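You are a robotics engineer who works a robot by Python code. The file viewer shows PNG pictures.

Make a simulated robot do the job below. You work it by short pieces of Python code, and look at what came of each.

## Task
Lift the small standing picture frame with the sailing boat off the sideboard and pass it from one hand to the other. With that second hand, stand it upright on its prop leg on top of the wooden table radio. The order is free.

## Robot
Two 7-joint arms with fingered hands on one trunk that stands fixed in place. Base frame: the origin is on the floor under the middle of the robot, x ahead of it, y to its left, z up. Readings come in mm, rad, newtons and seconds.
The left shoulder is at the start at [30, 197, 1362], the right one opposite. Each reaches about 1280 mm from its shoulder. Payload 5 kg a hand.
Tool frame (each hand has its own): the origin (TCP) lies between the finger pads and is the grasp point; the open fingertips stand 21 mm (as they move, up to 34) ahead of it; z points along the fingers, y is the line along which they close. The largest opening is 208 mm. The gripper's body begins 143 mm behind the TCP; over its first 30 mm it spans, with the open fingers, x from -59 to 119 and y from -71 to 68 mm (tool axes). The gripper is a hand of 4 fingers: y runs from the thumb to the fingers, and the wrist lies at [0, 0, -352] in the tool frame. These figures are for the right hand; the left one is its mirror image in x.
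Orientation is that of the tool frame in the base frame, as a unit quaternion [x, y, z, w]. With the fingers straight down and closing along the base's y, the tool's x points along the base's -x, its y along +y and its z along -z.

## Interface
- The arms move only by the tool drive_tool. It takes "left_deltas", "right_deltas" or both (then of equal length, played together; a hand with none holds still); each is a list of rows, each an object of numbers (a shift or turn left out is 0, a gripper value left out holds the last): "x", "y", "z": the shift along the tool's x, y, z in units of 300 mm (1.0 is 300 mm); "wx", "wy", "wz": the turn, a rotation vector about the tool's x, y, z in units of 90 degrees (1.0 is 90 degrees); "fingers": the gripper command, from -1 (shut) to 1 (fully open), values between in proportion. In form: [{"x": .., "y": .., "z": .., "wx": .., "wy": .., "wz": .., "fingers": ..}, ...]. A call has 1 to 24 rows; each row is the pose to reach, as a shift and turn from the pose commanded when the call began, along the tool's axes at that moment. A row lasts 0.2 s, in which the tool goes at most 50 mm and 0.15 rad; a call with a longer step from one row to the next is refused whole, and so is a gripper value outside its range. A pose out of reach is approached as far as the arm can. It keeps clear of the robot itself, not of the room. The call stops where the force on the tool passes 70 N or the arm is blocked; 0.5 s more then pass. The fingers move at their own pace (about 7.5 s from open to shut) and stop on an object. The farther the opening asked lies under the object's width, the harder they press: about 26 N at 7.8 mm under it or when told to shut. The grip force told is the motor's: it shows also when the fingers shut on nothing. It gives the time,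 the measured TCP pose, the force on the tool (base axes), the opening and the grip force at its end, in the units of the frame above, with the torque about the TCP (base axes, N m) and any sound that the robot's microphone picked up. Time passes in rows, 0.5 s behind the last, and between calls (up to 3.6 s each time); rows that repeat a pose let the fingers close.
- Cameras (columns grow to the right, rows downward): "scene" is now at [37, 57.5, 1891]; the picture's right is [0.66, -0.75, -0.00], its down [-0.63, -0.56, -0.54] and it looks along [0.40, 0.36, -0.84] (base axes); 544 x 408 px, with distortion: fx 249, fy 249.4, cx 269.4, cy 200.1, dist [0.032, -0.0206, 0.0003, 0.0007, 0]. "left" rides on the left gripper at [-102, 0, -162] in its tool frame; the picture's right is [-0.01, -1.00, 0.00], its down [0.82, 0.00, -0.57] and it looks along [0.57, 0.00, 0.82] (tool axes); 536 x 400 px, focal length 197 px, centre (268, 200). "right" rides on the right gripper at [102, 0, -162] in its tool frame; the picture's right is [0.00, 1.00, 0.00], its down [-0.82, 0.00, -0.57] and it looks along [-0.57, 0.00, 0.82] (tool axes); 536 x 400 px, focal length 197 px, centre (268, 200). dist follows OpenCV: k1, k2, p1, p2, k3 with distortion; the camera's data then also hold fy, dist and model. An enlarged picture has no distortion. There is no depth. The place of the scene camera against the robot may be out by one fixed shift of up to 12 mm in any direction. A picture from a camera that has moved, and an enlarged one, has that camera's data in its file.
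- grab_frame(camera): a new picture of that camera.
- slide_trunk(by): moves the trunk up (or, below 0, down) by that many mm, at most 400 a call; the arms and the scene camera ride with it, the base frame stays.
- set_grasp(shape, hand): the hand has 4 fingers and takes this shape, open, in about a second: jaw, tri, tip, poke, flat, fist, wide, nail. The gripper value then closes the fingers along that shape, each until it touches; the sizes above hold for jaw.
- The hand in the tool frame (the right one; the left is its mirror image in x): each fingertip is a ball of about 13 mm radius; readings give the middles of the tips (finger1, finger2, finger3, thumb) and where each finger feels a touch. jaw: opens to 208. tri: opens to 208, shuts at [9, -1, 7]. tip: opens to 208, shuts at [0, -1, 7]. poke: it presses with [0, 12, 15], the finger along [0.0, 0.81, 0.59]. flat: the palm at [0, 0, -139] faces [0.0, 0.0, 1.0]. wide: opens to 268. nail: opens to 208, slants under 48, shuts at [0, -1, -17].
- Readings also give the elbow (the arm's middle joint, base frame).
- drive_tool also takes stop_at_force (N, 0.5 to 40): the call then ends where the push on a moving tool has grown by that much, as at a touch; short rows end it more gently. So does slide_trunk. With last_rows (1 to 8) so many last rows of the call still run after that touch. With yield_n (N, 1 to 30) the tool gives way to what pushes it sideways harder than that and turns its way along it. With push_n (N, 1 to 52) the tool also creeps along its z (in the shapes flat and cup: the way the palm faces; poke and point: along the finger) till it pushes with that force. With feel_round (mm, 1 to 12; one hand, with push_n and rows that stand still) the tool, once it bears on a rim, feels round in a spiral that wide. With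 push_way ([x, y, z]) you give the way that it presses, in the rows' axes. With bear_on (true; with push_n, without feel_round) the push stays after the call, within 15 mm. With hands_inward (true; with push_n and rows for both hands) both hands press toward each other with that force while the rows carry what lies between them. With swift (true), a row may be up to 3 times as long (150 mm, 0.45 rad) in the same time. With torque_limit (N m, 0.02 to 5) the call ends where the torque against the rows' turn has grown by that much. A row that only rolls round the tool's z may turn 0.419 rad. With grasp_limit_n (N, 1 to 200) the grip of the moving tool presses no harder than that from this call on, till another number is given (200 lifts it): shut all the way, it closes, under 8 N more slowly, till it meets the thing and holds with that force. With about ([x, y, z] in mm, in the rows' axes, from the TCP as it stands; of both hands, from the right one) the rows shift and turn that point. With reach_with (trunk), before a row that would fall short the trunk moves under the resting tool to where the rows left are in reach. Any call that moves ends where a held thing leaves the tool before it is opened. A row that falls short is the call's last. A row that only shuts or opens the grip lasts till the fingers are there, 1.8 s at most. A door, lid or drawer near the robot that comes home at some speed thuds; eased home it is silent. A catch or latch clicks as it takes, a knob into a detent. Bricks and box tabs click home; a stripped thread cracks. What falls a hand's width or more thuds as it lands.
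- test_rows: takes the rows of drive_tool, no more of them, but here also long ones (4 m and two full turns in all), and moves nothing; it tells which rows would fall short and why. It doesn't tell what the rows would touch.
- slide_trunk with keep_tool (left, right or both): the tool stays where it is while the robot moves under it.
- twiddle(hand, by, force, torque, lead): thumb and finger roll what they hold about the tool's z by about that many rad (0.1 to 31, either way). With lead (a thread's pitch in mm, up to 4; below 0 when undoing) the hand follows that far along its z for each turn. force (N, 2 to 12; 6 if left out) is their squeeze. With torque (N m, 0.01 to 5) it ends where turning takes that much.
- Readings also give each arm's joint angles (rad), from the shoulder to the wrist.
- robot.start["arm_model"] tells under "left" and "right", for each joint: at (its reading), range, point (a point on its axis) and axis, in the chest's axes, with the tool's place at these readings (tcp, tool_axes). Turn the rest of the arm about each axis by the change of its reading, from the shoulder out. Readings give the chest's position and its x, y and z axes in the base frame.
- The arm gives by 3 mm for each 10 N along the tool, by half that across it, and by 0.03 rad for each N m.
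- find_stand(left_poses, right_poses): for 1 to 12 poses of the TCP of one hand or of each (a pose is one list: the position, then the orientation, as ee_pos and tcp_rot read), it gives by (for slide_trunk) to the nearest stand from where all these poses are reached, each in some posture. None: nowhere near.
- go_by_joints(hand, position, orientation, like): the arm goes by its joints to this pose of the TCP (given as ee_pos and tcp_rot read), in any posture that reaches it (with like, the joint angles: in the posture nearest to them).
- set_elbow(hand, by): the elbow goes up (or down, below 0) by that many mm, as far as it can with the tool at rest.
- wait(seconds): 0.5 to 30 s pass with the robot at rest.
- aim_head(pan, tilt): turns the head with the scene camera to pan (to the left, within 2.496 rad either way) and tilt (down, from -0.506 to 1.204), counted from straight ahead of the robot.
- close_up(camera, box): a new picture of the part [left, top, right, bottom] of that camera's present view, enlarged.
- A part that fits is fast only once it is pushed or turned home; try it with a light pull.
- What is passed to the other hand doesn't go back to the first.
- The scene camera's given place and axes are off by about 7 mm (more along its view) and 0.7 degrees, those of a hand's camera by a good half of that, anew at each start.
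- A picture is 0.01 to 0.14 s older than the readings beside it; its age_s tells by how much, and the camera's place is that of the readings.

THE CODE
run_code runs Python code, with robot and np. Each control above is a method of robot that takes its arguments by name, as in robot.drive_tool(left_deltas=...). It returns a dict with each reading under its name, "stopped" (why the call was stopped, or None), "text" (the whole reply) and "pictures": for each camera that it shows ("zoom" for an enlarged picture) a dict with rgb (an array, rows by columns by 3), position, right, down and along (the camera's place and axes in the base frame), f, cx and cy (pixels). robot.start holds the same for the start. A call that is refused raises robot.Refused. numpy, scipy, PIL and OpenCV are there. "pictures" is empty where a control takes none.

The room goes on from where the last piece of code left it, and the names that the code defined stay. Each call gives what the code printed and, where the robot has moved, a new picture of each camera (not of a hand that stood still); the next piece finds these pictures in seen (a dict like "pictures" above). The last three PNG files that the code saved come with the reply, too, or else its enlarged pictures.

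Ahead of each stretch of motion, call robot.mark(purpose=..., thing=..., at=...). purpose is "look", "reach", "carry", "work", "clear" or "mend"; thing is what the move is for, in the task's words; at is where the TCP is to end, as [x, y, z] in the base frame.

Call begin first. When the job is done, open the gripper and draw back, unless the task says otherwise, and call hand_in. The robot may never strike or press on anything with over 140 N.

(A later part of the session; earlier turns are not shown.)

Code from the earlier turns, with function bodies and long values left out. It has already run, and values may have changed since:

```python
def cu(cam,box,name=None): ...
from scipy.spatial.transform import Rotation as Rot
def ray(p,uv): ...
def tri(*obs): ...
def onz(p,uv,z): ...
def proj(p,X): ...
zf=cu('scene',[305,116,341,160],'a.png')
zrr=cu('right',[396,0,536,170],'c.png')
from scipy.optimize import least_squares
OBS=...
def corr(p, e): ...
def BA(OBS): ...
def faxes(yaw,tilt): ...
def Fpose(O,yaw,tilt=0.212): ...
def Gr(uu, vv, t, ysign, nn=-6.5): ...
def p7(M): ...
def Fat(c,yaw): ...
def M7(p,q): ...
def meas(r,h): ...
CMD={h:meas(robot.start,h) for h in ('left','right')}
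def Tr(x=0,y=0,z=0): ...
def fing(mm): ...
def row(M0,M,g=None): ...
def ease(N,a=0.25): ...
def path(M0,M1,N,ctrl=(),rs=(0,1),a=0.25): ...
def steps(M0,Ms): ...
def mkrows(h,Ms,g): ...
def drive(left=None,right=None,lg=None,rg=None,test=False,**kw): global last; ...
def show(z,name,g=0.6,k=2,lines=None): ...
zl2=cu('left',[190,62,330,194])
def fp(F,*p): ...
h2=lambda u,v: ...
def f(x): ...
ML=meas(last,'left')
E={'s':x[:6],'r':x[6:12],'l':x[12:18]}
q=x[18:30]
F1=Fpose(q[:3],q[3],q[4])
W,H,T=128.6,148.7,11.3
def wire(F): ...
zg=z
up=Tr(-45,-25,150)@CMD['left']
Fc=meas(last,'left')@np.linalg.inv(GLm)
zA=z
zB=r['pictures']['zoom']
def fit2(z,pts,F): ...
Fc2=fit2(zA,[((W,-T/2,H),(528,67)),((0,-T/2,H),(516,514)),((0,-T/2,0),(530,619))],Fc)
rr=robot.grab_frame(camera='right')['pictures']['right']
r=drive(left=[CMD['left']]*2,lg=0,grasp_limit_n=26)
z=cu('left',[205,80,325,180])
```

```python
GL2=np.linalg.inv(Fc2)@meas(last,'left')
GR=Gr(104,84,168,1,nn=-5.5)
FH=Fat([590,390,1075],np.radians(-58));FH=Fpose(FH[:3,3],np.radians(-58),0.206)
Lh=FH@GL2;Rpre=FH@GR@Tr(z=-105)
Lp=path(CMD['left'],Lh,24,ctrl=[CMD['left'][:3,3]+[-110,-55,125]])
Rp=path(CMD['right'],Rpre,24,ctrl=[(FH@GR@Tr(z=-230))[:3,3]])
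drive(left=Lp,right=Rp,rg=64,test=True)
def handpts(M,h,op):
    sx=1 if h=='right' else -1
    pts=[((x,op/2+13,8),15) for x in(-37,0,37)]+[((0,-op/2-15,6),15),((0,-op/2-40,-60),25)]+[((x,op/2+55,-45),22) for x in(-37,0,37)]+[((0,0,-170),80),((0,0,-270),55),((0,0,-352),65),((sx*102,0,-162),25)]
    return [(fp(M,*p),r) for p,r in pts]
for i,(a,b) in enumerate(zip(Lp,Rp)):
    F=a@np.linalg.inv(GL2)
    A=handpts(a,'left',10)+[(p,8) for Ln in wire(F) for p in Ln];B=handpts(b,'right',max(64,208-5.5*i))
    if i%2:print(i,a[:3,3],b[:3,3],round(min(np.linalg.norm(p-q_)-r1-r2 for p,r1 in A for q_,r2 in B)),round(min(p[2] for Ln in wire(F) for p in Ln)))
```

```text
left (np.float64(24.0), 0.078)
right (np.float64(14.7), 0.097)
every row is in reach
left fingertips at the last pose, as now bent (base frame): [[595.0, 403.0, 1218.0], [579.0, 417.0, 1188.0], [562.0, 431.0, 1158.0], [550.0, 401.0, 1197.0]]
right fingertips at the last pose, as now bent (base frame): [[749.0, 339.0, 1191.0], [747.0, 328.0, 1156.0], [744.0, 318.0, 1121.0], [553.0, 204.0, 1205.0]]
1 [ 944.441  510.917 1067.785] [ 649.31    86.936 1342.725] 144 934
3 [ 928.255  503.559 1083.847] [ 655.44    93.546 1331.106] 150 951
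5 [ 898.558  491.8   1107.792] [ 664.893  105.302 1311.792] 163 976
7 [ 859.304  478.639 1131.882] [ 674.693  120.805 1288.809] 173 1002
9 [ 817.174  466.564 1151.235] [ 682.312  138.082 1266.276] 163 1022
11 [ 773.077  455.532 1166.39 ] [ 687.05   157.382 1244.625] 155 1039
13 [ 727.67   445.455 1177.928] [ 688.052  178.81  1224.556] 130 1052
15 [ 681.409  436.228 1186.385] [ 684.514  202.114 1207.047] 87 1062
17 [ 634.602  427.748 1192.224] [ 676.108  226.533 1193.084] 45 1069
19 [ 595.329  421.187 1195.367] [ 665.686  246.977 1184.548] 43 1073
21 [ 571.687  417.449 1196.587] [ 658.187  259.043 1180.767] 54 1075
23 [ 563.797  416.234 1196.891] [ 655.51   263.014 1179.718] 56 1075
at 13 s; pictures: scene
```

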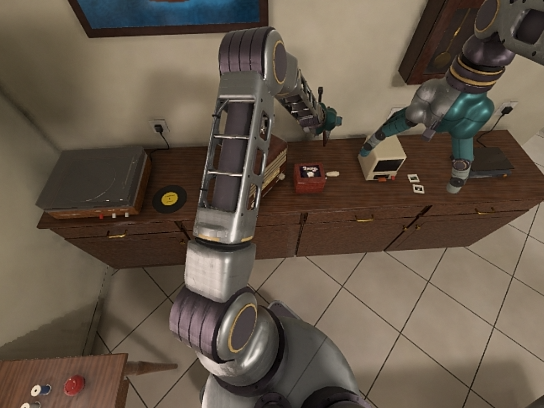

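```python
Rpre=FH@GR@Tr(z=-125)
Rp=path(CMD['right'],Rpre,24,ctrl=[(FH@GR@Tr(z=-260))[:3,3]])
def dense(F): return [p+(q_-p)*t for Ln in wire(F) for p,q_ in zip(Ln,Ln[1:]) for t in np.linspace(0,1,8)]
dm=[]
for i,(a,b) in enumerate(zip(Lp,Rp)):
    F=a@np.linalg.inv(GL2)
    A=handpts(a,'left',10)+[(p,2) for p in dense(F)];B=handpts(b,'right',max(64,208-5.2*i))
    dm.append(round(min(np.linalg.norm(p-q_)-r1-r2 for p,r1 in A for q_,r2 in B)))
print(dm)
r=drive(left=Lp,right=Rp,rg=70,test=True)
if min(dm)>35 and 'every row is in reach' in r['text']:
    robot.mark(purpose='carry',thing='small standing picture frame with the sailing boat',at=[float(a) for a in Lh[:3,3]])
    r=drive(left=Lp,right=Rp,rg=70)
    Fc=meas(last,'left')@np.linalg.inv(GL2)
    def boxof(cam,F,pad=1.35):
        p=robot.grab_frame(camera=cam)['pictures'][cam];uv=proj(p,np.array(dense(F)));c=(uv.max(0)+uv.min(0))/2;s=np.maximum((uv.max(0)-uv.min(0))/2*pad,[30,24])
        hh,ww=p['rgb'].shape[:2]
        return [int(max(0,c[0]-s[0])),int(max(0,c[1]-s[1])),int(min(ww,c[0]+s[0])),int(min(hh,c[1]+s[1]))]
    hs=cu('scene',boxof('scene',Fc));show(corr(hs,E['s']),'a.png',lines=wire(Fc))
    hr=cu('right',boxof('right',Fc));show(corr(hr,E['r']),'b.png',lines=wire(Fc))
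    hl=cu('left',[168,70,368,290]);show(corr(hl,E['l']),'c.png',lines=wire(Fc))
```

```text
[142, 145, 148, 152, 157, 168, 187, 180, 174, 175, 175, 168, 160, 147, 125, 106, 82, 67, 64, 68, 73, 77, 80, 80]
left (np.float64(24.0), 0.078)
right (np.float64(14.3), 0.097)
every row is in reach
left fingertips at the last pose, as now bent (base frame): [[595.0, 403.0, 1218.0], [579.0, 417.0, 1188.0], [562.0, 431.0, 1158.0], [550.0, 401.0, 1197.0]]
right fingertips at the last pose, as now bent (base frame): [[760.0, 323.0, 1196.0], [758.0, 312.0, 1160.0], [755.0, 302.0, 1125.0], [564.0, 188.0, 1209.0]]
clock: 18.8
left_ee_pos: [564.0, 415.0, 1196.4]
left_tcp_rot: [0.382, 0.795, -0.304, 0.361]
left_force: [0.0, -0.4, -1.8]
left_moment: [0.09, 0.06, 0.01]
left_opening: 7.7
left_gripper_force: 25.8
left_shape: jaw
left_fingertips: [[-36.8, 15.2, 7.5], [-0.4, 14.8, 7.7], [37.0, 15.6, 7.7], [0.3, -18.6, 5.3]]
left_touch: [[-37.4, 4.3, 7.3], [-0.3, 5.9, 8.1], [36.7, 4.9, 7.4], [-0.3, -6.3, 5.9]]
left_joint angles: [1.754, 1.058, 1.564, 1.824, -0.464, 1.091, 0.447]
left_elbow: [-2.2, 670.9, 1440.1]
right_ee_pos: [666.3, 243.7, 1185.9]
right_tcp_rot: [0.431, 0.645, 0.235, -0.585]
right_force: [0.2, 0.2, 0.0]
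right_moment: [-0.01, -0.01, -0.06]
right_opening: 70.6
right_gripper_force: 0.1
right_shape: jaw
right_fingertips: [[37.2, 48.7, 7.7], [0.0, 47.8, 8.3], [-36.6, 48.2, 7.6], [0.4, -51.4, 6.2]]
right_joint angles: [-0.014, 1.272, 0.253, 1.014, 0.646, 1.532, -0.344]
right_elbow: [496.6, -212.5, 1461.8]
left joints allow a turn about the tool's z of: [4.014, -3.316]
right joints allow a turn about the tool's z of: [3.491, -3.316]
trunk travel left (down, up): [-215.0, 275.0]
chest position: [5.3, 2.5, 1360.3]
chest axes: [[1.0, 0.0, -0.0037], [0.0, 1.0, -0.0025], [0.0037, 0.0025, 1.0]]
head pan, tilt: [0.724, 1.002]
at 19 s; pictures: scene, right, left, a.png, b.png, c.png
```

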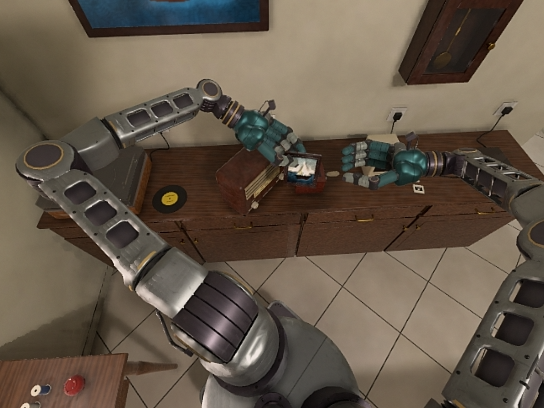

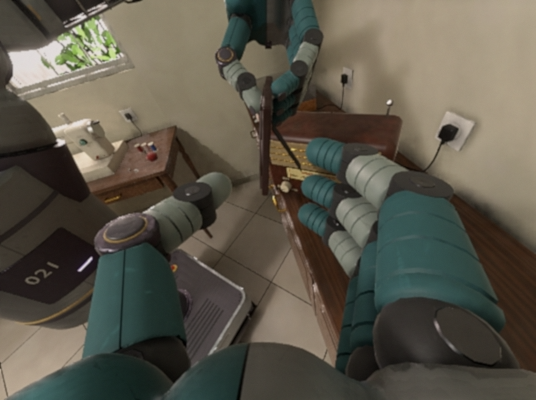

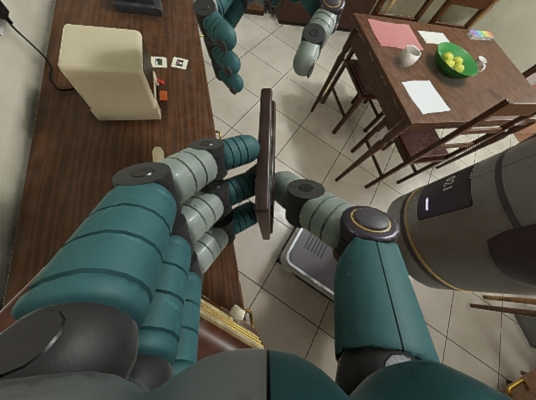

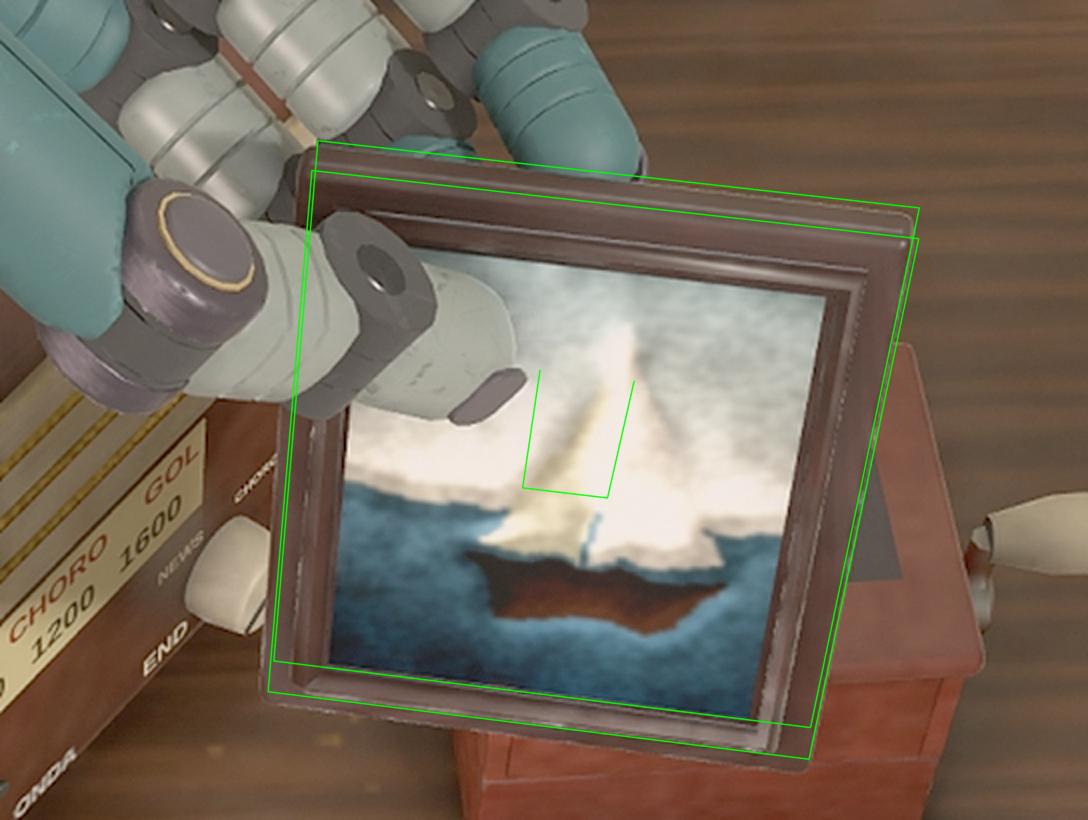

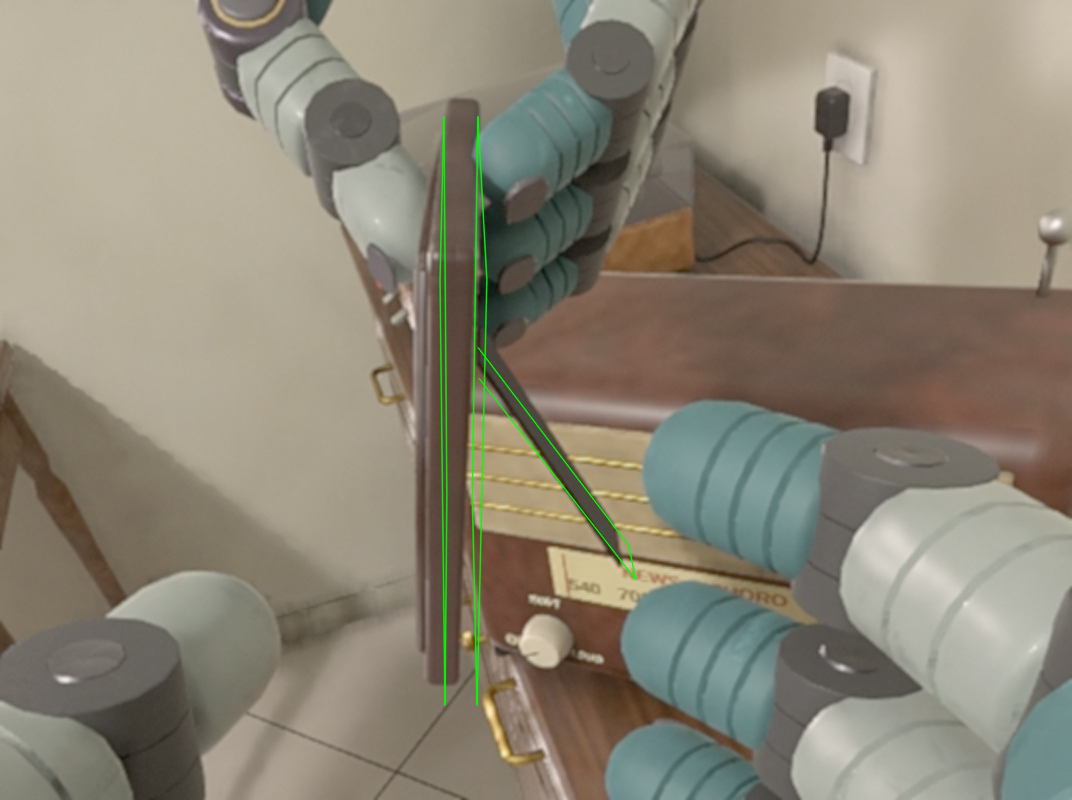

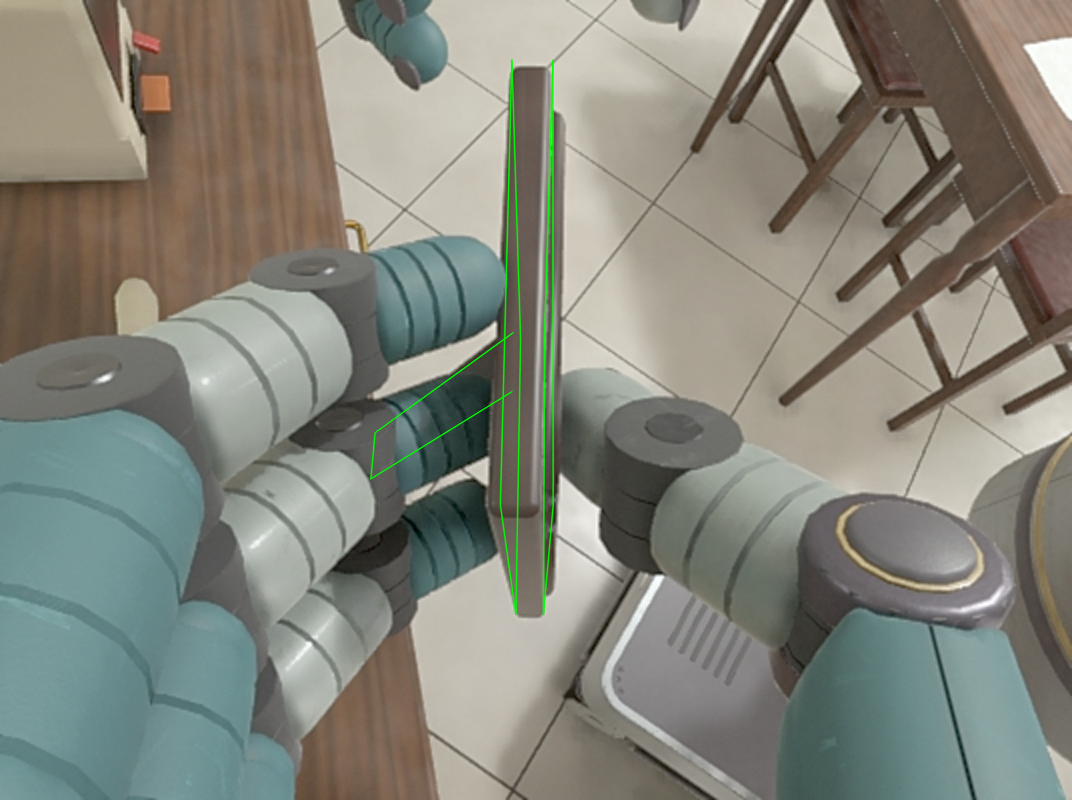

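```python
MLh=meas(last,'left');MRh=meas(last,'right')
rs=cu('scene',[208,135,298,222]);show(rs,'a.png')
rr2=cu('right',[255,88,415,208]);show(rr2,'b.png')
rf=cu('right',[170,125,370,245]);show(rf,'c.png')
```

```text
at 19 s; pictures: a.png, b.png, c.png
```

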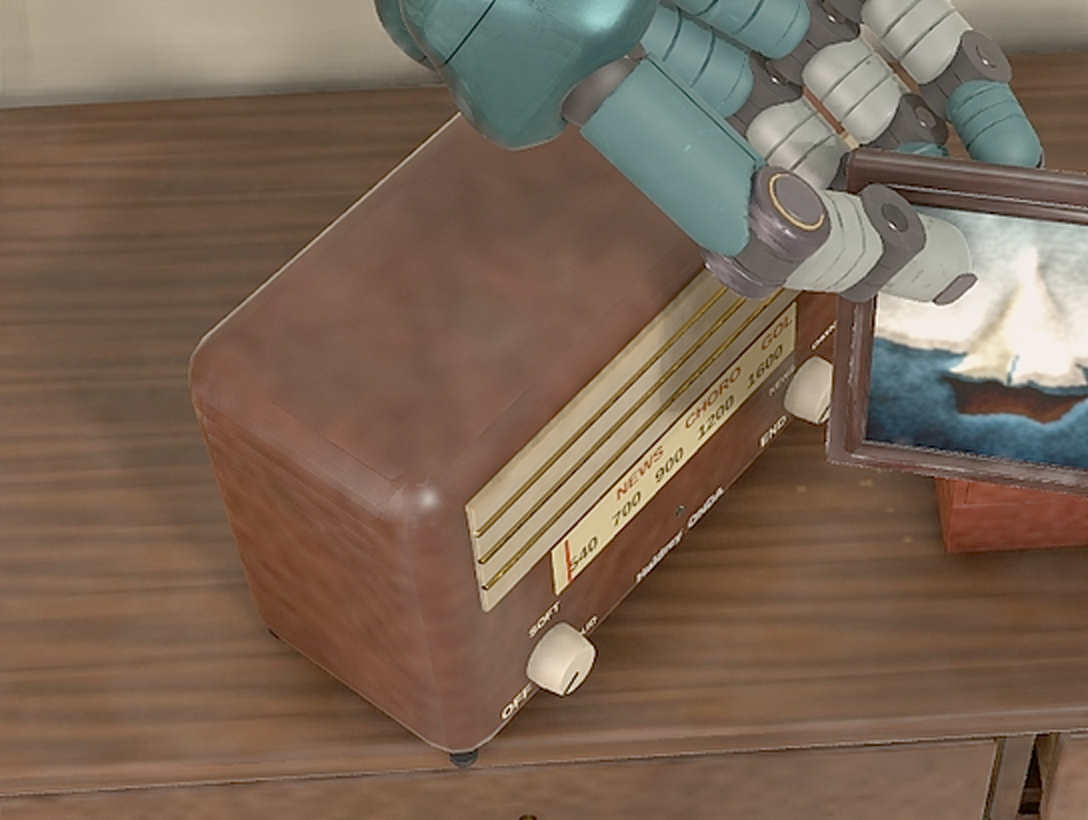

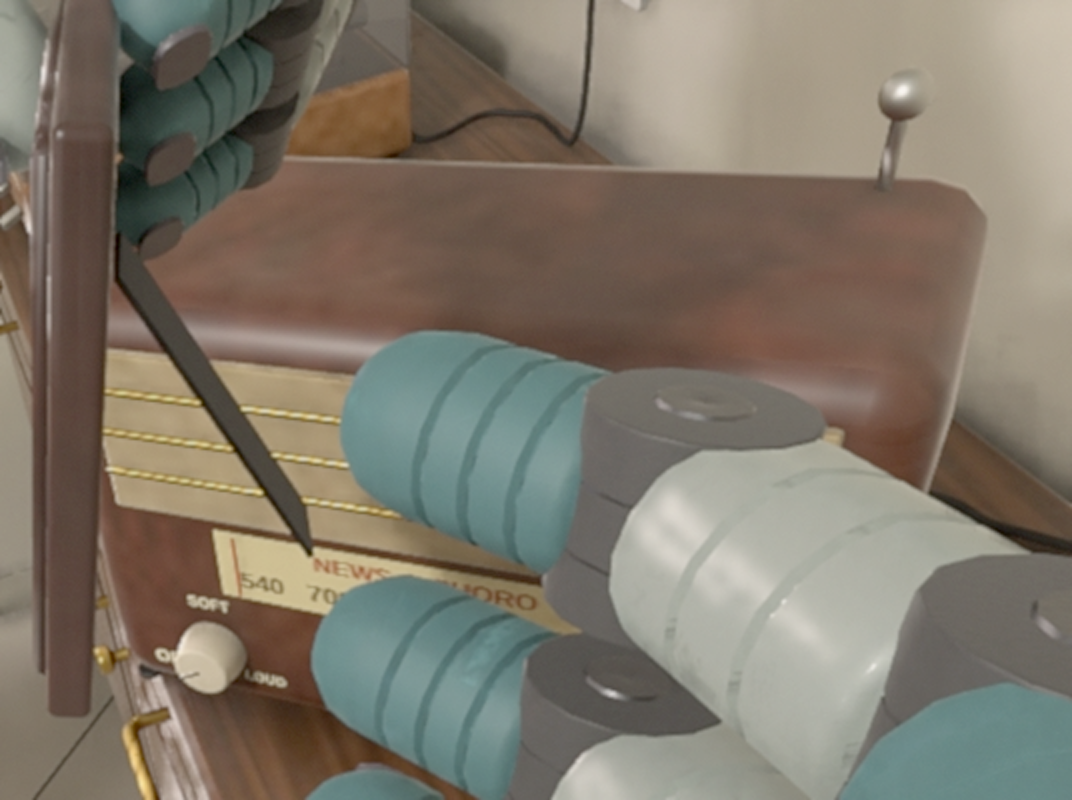

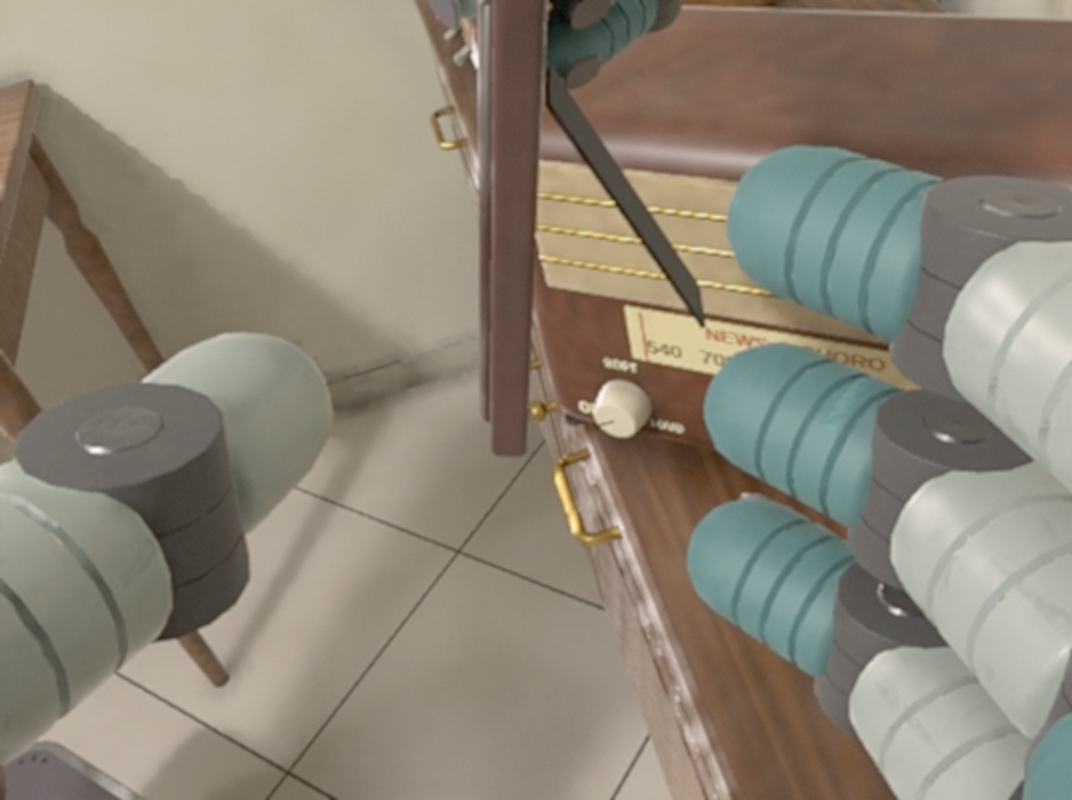

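```python
OBS['ball'].append(('r',rr2,h2(905,95)))
OBS['antbase'].append(('r',rr2,h2(884,189)))
OBS['dialBN']+= [('r',rr2,h2(222,595)),('s',rs,h2(557,595))]
OBS['dialTN']=[('r',rr2,h2(213,530)),('s',rs,h2(551,551)),('r',zrr,(402,67))]
OBS['grBN']=[('r',rr2,h2(119,505)),('s',rs,h2(487,611))]
OBS['knobN']+=[('r',rr2,h2(202,670)),('s',rs,h2(576,674))]
OBS['grTF'].append(('r',rr2,h2(843,431)))
OBS['foot']=[('r',rr2,h2(148,676)),('s',rs,h2(463,761))]
names=list(OBS)
def Mx(x):
    D=np.eye(4);D[:3,:3]=Rot.from_rotvec(x[3:6]).as_matrix();D[:3,3]=x[:3];return D
Fc=MLh@np.linalg.inv(GL2)
def posekey(p): return tuple(np.round(p['position'],0))
keys=sorted({posekey(p) for n in names for c,p,uv in OBS[n]}|{posekey(p) for p in (hs,hr,hl,zl2,zf)});print(keys)
NP=len(names);o1=36+3*NP
def f3(x,verbose=False):
    E={'s':x[:6],'r':x[6:12],'l':x[12:18]};res=[]
    def C(p,c):
        i=keys.index(posekey(p));return corr(p,E[c]+x[o1+6*i:o1+6*i+6])
    q=x[18:30];F=Fpose(q[:3],q[3],q[4]);W,H,T,m,t2,lw,ld=q[5:];Ff=Fpose(q[:3],q[3],0)
    cs=C(zf,'s');cl=C(zl2,'l')
    for X,a,b in ((fp(F,0,0,0),(486,760),(540,754)),(fp(F,0,-T,0),(523,758),(575,754)),(fp(F,0,0,H),(464,386),(518,555)),(fp(F,0,-T,H),(501,385),(575,555)),
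      (fp(F,W,0,H),(548,93),(530,57)),(fp(F,W,-T,H),(584,93),(578,57)),
      (fp(Ff,W/2-lw/2,ld,0),(326,594),(360,589)),(fp(Ff,W/2+lw/2,ld,0),(334,553),(362,523))):
        res+=list((proj(cs,X)[0]-h2(*a))/1.5)
        if b:res+=list((proj(cl,X)[0]-h2(*b))/1.5)
    res+=[m-8,t2-4]
    G=Fc@Mx(x[30:36]);ln,lv=ld*np.cos(q[4]),ld*np.sin(q[4])
    for cam,pts in ((C(hr,'r'),[((0,0,H),(479,99)),((0,-T,H),(446,99)),((W,0,H),(476,257)),((W,-T,H),(433,257)),((W,0,0),(459,684)),((W,-T,0),(426,684)),((W/2+lw/2,ln,lv),(621,566))]),
                    (C(hs,'s'),[((W,-T,H),(914,243)),((W,-T,0),(806,773)),((0,-T,0),(260,701)),((0,-T,H),(299,175)),((W,0,H),(914,212)),((0,0,H),(303,144))]),
                    (C(hl,'l'),[((W,0,H),(511,66)),((W,-T,H),(550,66)),((0,0,H),(489,516)),((0,-T,H),(543,516)),((0,0,0),(516,617)),((0,-T,0),(545,617))])):
        for p,uv in pts:
            e=proj(cam,fp(G,*p))[0]-h2(*uv);res+=list(e/1.5)
            if verbose:print(np.round(e,1),end=' ')
    for cam,M,pts in ((corr(rf,E['r']),MRh,[((37,48.3,8),(795,220)),((0,48.3,8),(760,405)),((-37,48.3,8),(735,555)),((0,-50.8,6),(255,410))]),
                      (corr(zl2,E['l']),ML,[((-37,53,8),(205,520)),((0,53,8),(248,738)),((0,-55,6),(894,752))])):
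        for p,uv in pts:
            e=proj(cam,fp(M,*p))[0]-h2(*uv);res+=list(e/3)
            if verbose:print('tip',np.round(e,1))
    for i,n in enumerate(names):
        X=x[36+3*i:39+3*i]
        for c,p,uv in OBS[n]: res+=list((proj(C(p,c),X)[0]-uv)/1.5)
    res+=list(x[:3]/6)+list(x[3:6]/0.008)
    for o in (6,12): res+=list(x[o:o+3]/2.5)+list(x[o+3:o+6]/0.0045)
    res+=list(x[o1:]/np.tile([.7,.7,.7,.002,.002,.002],len(keys)))
    return np.array(res)
X0=np.concatenate([tri(*[(p,uv) for c,p,uv in OBS[n]])[0] for n in names])
s=least_squares(f3,np.concatenate([np.zeros(18),q,np.zeros(6),X0,np.zeros(6*len(keys))]),x_scale='jac',loss='soft_l1',max_nfev=30)
x=s.x;f3(x,True);E={'s':x[:6],'r':x[6:12],'l':x[12:18]};print(E);q3=x[18:30];print(q3,x[30:36])
P={n:x[36+3*i:39+3*i] for i,n in enumerate(names)}
for n in P:print(n,P[n])
FH2=Fc@Mx(x[30:36]);print(np.linalg.inv(FH)@FH2)
print(np.linalg.inv(FH2)@MLh@np.array([[-37,5,7.5,1],[0,5,7.5,1],[37,5,7.5,1],[0,-6.8,5.5,1]]).T)
```

```text
[(np.float64(37.0), np.float64(58.0), np.float64(1891.0)), (np.float64(545.0), np.float64(85.0), np.float64(1510.0)), (np.float64(554.0), np.float64(499.0), np.float64(1367.0)), (np.float64(694.0), np.float64(615.0), np.float64(1441.0)), (np.float64(762.0), np.float64(143.0), np.float64(1317.0)), (np.float64(840.0), np.float64(526.0), np.float64(1180.0))]
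[-0.2  1.1] [-0.6  0.4] [ 1.  -0.1] [-0.9 -1. ] [0.2 0.4] [ 0.6 -0.2] [0.4 0.2] [-0.8  0.2] [ 0.5 -0.4] [-1.   0.1] [-0.3 -1. ] [-0.2  0.8] [1.1 0.1] [-0.4 -0. ] [ 0.6 -0. ] [ 0.1 -0.6] [-0.7 -0.1] [ 1.  -0.2] [0.3 0.1] tip [ 0.2 -1. ]
tip [3.2 0.7]
tip [4.  1.9]
tip [-7.7  0.2]
tip [-0.3  4.3]
tip [-1.5  3.5]
tip [ 3.3 -0.1]
{'s': array([-4.236, -3.492, 16.986,  0.008, -0.003,  0.006]), 'r': array([ 2.037,  1.709, -1.941, -0.002,  0.   , -0.008]), 'l': array([ 2.849,  1.874,  0.658, -0.005,  0.001,  0.002])}
[973.981 509.957 801.289   0.42    0.208 129.874 147.422  11.354   8.
   4.     21.836  62.457] [-2.565 -2.175  0.66  -0.025 -0.008 -0.015]
knobN [471.553 539.548 843.822]
knobF [694.795 558.493 837.732]
dialBN [480.079 556.144 886.041]
dialBF [680.132 569.544 883.728]
grBF [728.124 567.777 934.882]
grTF [ 729.982  570.903 1019.026]
ball [ 713.996  702.879 1071.64 ]
antbase [ 713.498  705.432 1035.555]
boxFL [673.333 449.46  909.381]
boxFR [768.437 351.169 909.537]
boxBFL [679.264 455.035 806.136]
picBL [759.697 507.033 912.258]
picBR [830.86  435.745 909.254]
picFR [777.552 382.898 910.77 ]
picFL [706.54  454.33  910.937]
spot3 [972.06  538.569 800.201]
dialTN [479.762 557.585 925.444]
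grBN [431.257 552.909 932.673]
foot [412.05  567.544 794.012]
[[ 1.     0.014 -0.01  -1.196]
 [-0.014  1.     0.026 -2.644]
 [ 0.01  -0.026  1.     0.024]
 [ 0.     0.     0.     1.   ]]
[[ 59.109  37.857  16.605  36.454]
 [ -1.182  -0.907  -0.632 -12.761]
 [148.396 118.109  87.822 118.986]
 [  1.      1.      1.      1.   ]]
at 19 s; pictures: none, as the robot has not moved
```

```python
W,H,T=129.9,147.5,11.3
GR=Gr(105,83,168,1,nn=-6)
CMD['right']=MRh.copy()
tg=FH2@GR
Rp=path(CMD['right'],tg,10,ctrl=[(tg@Tr(z=-70))[:3,3]],a=0.35)
print(steps(CMD['right'],Rp))
robot.mark(purpose='reach',thing='small standing picture frame with the sailing boat',at=[float(a) for a in tg[:3,3]])
r=drive(right=Rp,rg=40)
hr2=cu('right',[168,70,368,290]);show(corr(hr2,E['r']),'b.png',lines=wire(FH2))
hl2=cu('left',[168,50,368,270]);show(corr(hl2,E['l']),'c.png',lines=wire(FH2))
hs2=cu('scene',[270,135,350,195]);show(corr(hs2,E['s']),'a.png',lines=wire(FH2))
print(np.linalg.inv(tg)@meas(last,'right'))
```

```text
(np.float64(19.8), 0.005)
clock: 21.1
left_ee_pos: [564.2, 415.2, 1196.1]
left_tcp_rot: [0.381, 0.796, -0.303, 0.361]
left_force: [0.3, -0.3, -3.0]
left_moment: [0.07, 0.04, -0.04]
left_opening: 6.9
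left_gripper_force: 25.7
left_shape: jaw
left_fingertips: [[-36.8, 15.2, 7.5], [-0.4, 14.8, 7.7], [37.1, 16.6, 7.7], [0.3, -18.6, 5.3]]
left_touch: [[-37.1, 5.0, 7.1], [-0.2, 4.6, 7.7], [36.8, 4.9, 8.7], [0.0, -7.8, 5.8]]
left_joint angles: [1.754, 1.056, 1.564, 1.826, -0.464, 1.091, 0.449]
left_elbow: [-2.2, 670.9, 1440.1]
right_ee_pos: [595.2, 348.8, 1159.4]
right_tcp_rot: [0.444, 0.641, 0.223, -0.585]
right_force: [0.8, -0.2, 0.4]
right_moment: [-0.04, 0.0, -0.01]
right_opening: 38.2
right_gripper_force: 0.1
right_shape: jaw
right_fingertips: [[37.2, 31.9, 8.3], [0.0, 32.8, 8.6], [-37.1, 32.7, 7.7], [-0.3, -35.5, 6.1]]
right_joint angles: [-0.11, 1.265, 0.269, 1.21, 0.71, 1.309, -0.38]
right_elbow: [495.5, -174.2, 1476.4]
right joints allow a turn about the tool's z of: [3.491, -3.491]
trunk travel left (down, up): [-215.0, 275.0]
chest position: [4.9, 4.7, 1359.8]
chest axes: [[1.0, 0.0, -0.0037], [0.0, 1.0, -0.003], [0.0037, 0.003, 1.0]]
head pan, tilt: [0.724, 1.002]
[[ 1.    -0.003 -0.002  0.763]
 [ 0.003  1.    -0.004  0.983]
 [ 0.002  0.004  1.     0.754]
 [ 0.     0.     0.     1.   ]]
at 21 s; pictures: scene, right, b.png, c.png, a.png
```

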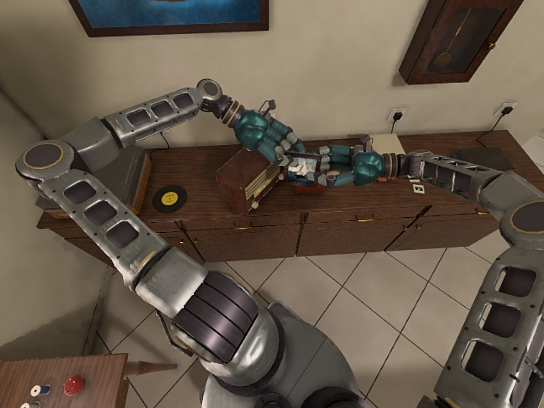

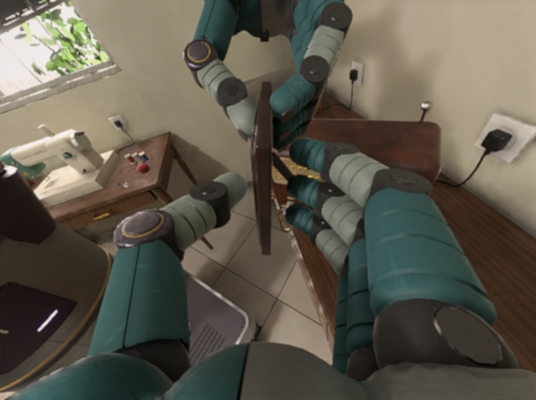

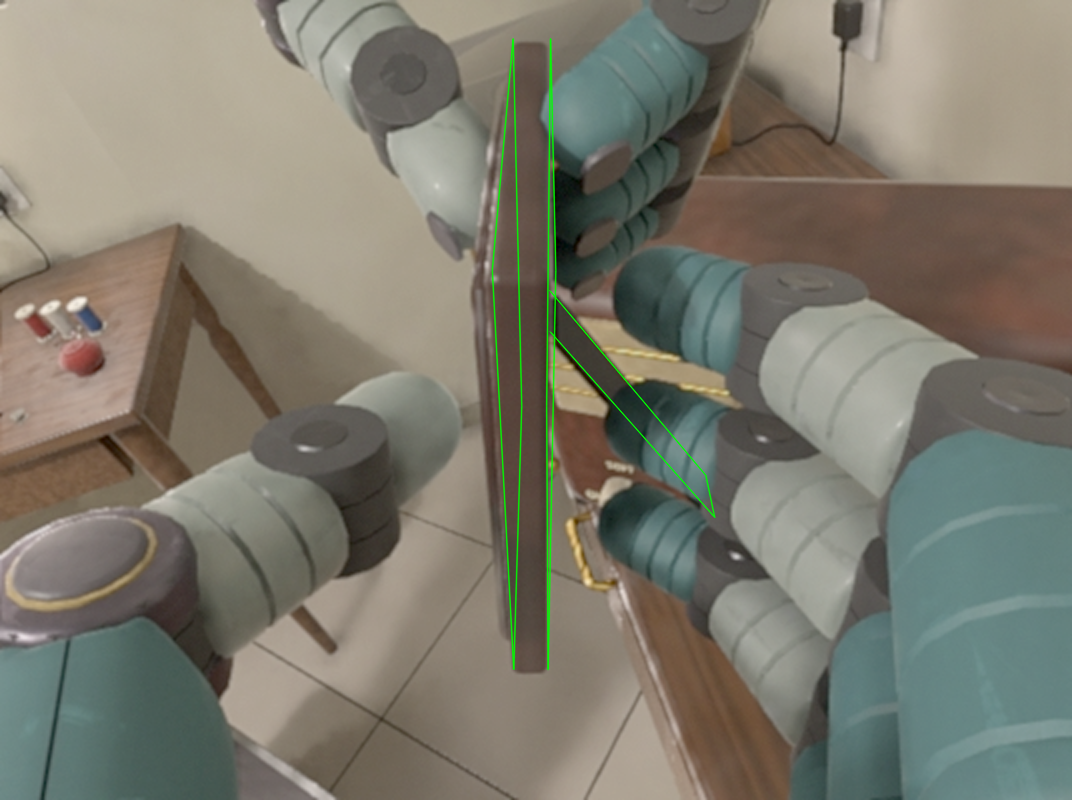

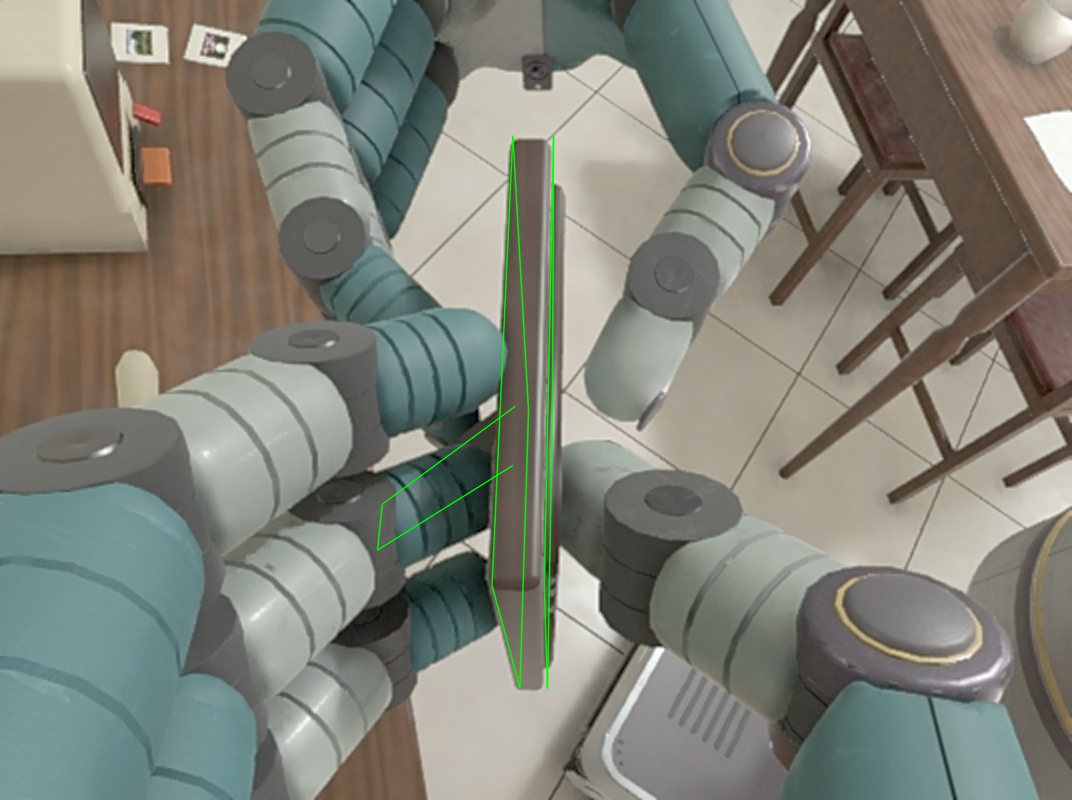

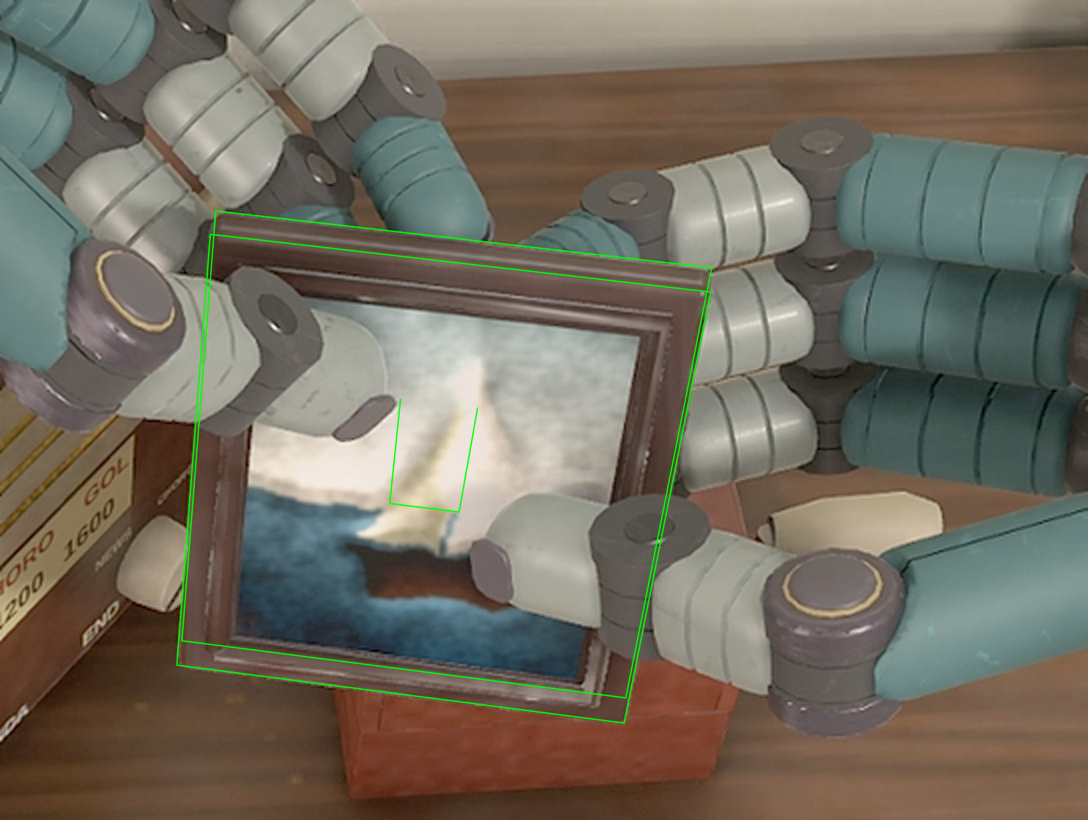

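```python
r=drive(right=[CMD['right']]*3,rg=0,grasp_limit_n=26)
hr3=cu('right',[168,70,368,290]);show(corr(hr3,E['r']),'b.png',lines=wire(FH2))
hs3=cu('scene',[270,135,350,195]);show(corr(hs3,E['s']),'a.png',lines=wire(FH2))
```

```text
clock: 23.3
left_ee_pos: [564.4, 414.9, 1196.2]
left_tcp_rot: [0.381, 0.795, -0.304, 0.36]
left_force: [0.1, -1.6, -2.1]
left_mean force: [0.08, 0.11, -1.83]
left_moment: [0.05, 0.06, 0.04]
left_opening: 7.3
left_gripper_force: 25.9
left_shape: jaw
left_fingertips: [[-36.8, 15.2, 7.5], [-0.4, 14.8, 7.7], [37.1, 15.3, 8.0], [0.3, -18.6, 5.3]]
left_touch: [[-37.0, 5.2, 7.6], [-0.7, 5.2, 8.6], [36.7, 5.2, 8.1], [0.1, -7.0, 5.9]]
left_joint angles: [1.754, 1.056, 1.564, 1.826, -0.464, 1.089, 0.45]
left_elbow: [-2.2, 670.9, 1440.1]
right_ee_pos: [594.3, 348.8, 1159.0]
right_tcp_rot: [0.445, 0.641, 0.225, -0.583]
right_force: [-1.0, 0.9, 0.4]
right_mean force: [0.02, 0.39, -0.02]
right_moment: [-0.03, -0.06, -0.05]
right_opening: 7.8
right_gripper_force: 25.9
right_shape: jaw
right_fingertips: [[37.1, 16.2, 8.2], [-0.1, 15.5, 8.3], [-37.0, 15.9, 8.0], [0.5, -17.4, 5.1]]
right_touch: [[36.7, 4.9, 8.2], [-0.4, 5.9, 7.4], [-37.7, 5.5, 8.1], [-0.5, -6.1, 4.9]]
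right_joint angles: [-0.108, 1.264, 0.269, 1.215, 0.712, 1.304, -0.384]
right_elbow: [495.4, -175.3, 1481.0]
right joints allow a turn about the tool's z of: [3.491, -3.491]
trunk travel left (down, up): [-215.0, 275.0]
chest position: [4.8, 4.7, 1359.9]
chest axes: [[1.0, 0.0, -0.0037], [0.0, 1.0, -0.0029], [0.0037, 0.0029, 1.0]]
head pan, tilt: [0.724, 1.002]
at 23 s; pictures: scene, right, b.png, a.png
```

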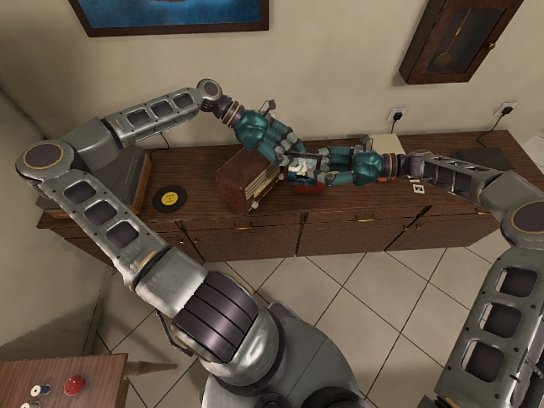

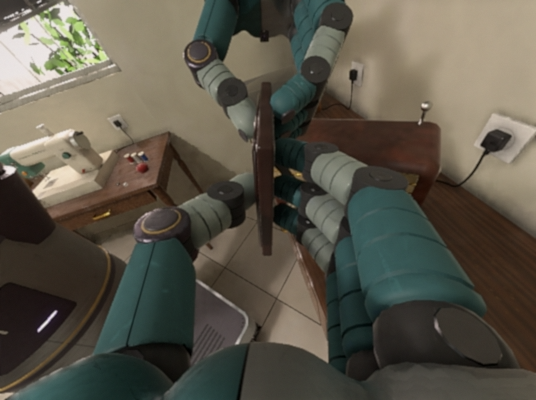

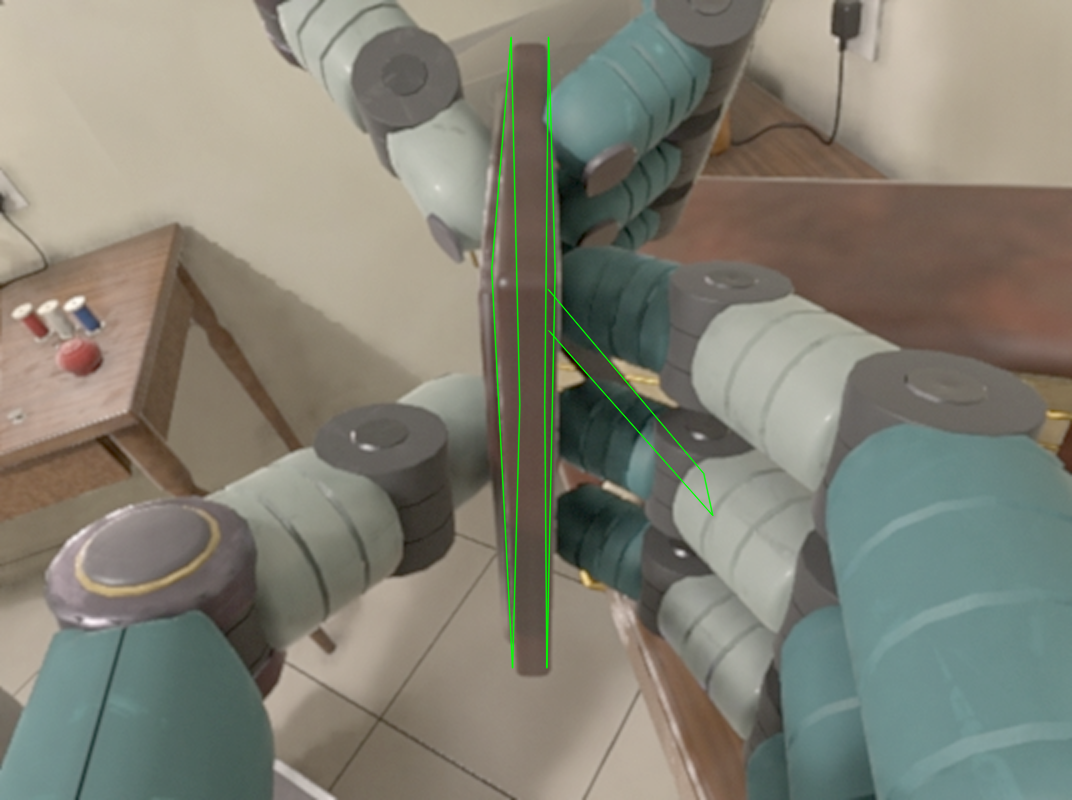

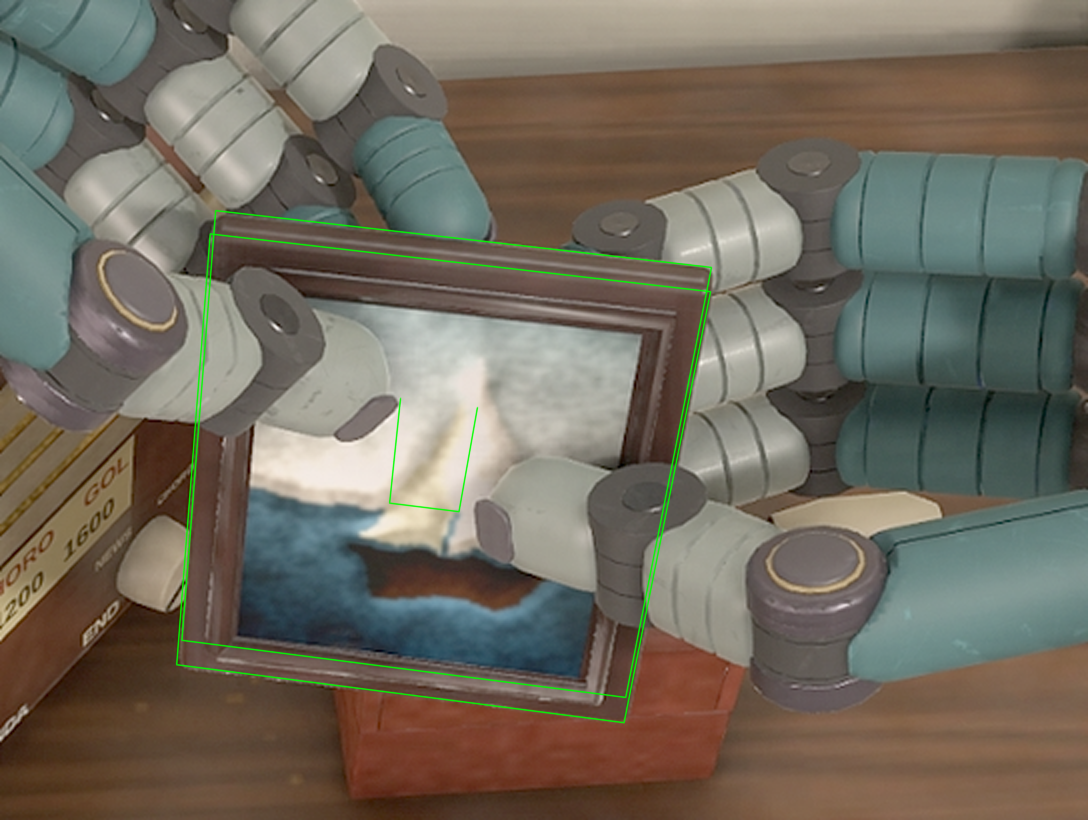

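```python
MRg=meas(last,'right')
Lb=CMD['left']@Tr(z=-310)
Lp=[CMD['left']]+path(CMD['left'],Lb,14,a=0.35)
lg=[36]+[80]*14
r=drive(left=Lp,lg=lg,test=True);print(Lb[:3,3],fp(Lb,0,0,-352))
if 'every row is in reach' in r['text']:
    robot.mark(purpose='clear',thing='small standing picture frame with the sailing boat',at=[float(a) for a in Lb[:3,3]])
    r=drive(left=Lp,lg=lg)
    hr4=cu('right',[168,70,368,290]);show(corr(hr4,E['r']),'b.png')
    hs4=cu('scene',[278,145,335,190]);show(corr(hs4,E['s']),'a.png')
    hl4=cu('left',boxof('left',FH2));show(corr(hl4,E['l']),'c.png',lines=wire(FH2))
```

```text
left (np.float64(34.1), 0.0)
every row is in reach
left fingertips at the last pose, as now bent (base frame): [[489.0, 637.0, 1390.0], [472.0, 652.0, 1360.0], [456.0, 666.0, 1331.0], [443.0, 636.0, 1369.0]]
[ 458.377  651.32  1369.288] [ 338.673  918.257 1565.043]
clock: 27.9
left_ee_pos: [457.2, 650.3, 1367.9]
left_tcp_rot: [0.381, 0.794, -0.305, 0.361]
left_force: [-0.7, 0.5, 0.4]
left_moment: [0.0, 0.02, 0.0]
left_opening: 79.1
left_gripper_force: 0.1
left_shape: jaw
left_fingertips: [[-37.0, 53.0, 8.9], [-0.3, 51.9, 9.2], [37.5, 53.7, 8.6], [-0.4, -55.4, 5.4]]
left_joint angles: [1.819, 0.953, 1.716, 1.222, -0.333, 1.738, 0.312]
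left_elbow: [-22.8, 655.1, 1493.0]
right_ee_pos: [594.5, 348.6, 1158.7]
right_tcp_rot: [0.445, 0.641, 0.224, -0.583]
right_force: [0.1, 0.6, -0.6]
right_moment: [-0.06, -0.02, 0.01]
right_opening: 7.8
right_gripper_force: 25.7
right_shape: jaw
right_fingertips: [[37.1, 16.2, 8.2], [-0.1, 15.5, 8.3], [-37.0, 15.9, 8.0], [0.5, -17.4, 5.1]]
right_touch: [[37.6, 5.8, 8.0], [0.6, 6.1, 8.5], [-36.8, 6.5, 7.6], [-0.6, -6.1, 6.3]]
right_joint angles: [-0.108, 1.265, 0.267, 1.211, 0.71, 1.307, -0.382]
right_elbow: [497.0, -173.3, 1482.5]
left joints allow a turn about the tool's z of: [3.665, -3.142]
trunk travel left (down, up): [-215.0, 275.0]
chest position: [4.0, 4.6, 1360.2]
chest axes: [[1.0, 0.0, -0.0034], [0.0, 1.0, -0.0034], [0.0034, 0.0034, 1.0]]
head pan, tilt: [0.724, 1.002]
at 28 s; pictures: scene, left, b.png, a.png, c.png
```

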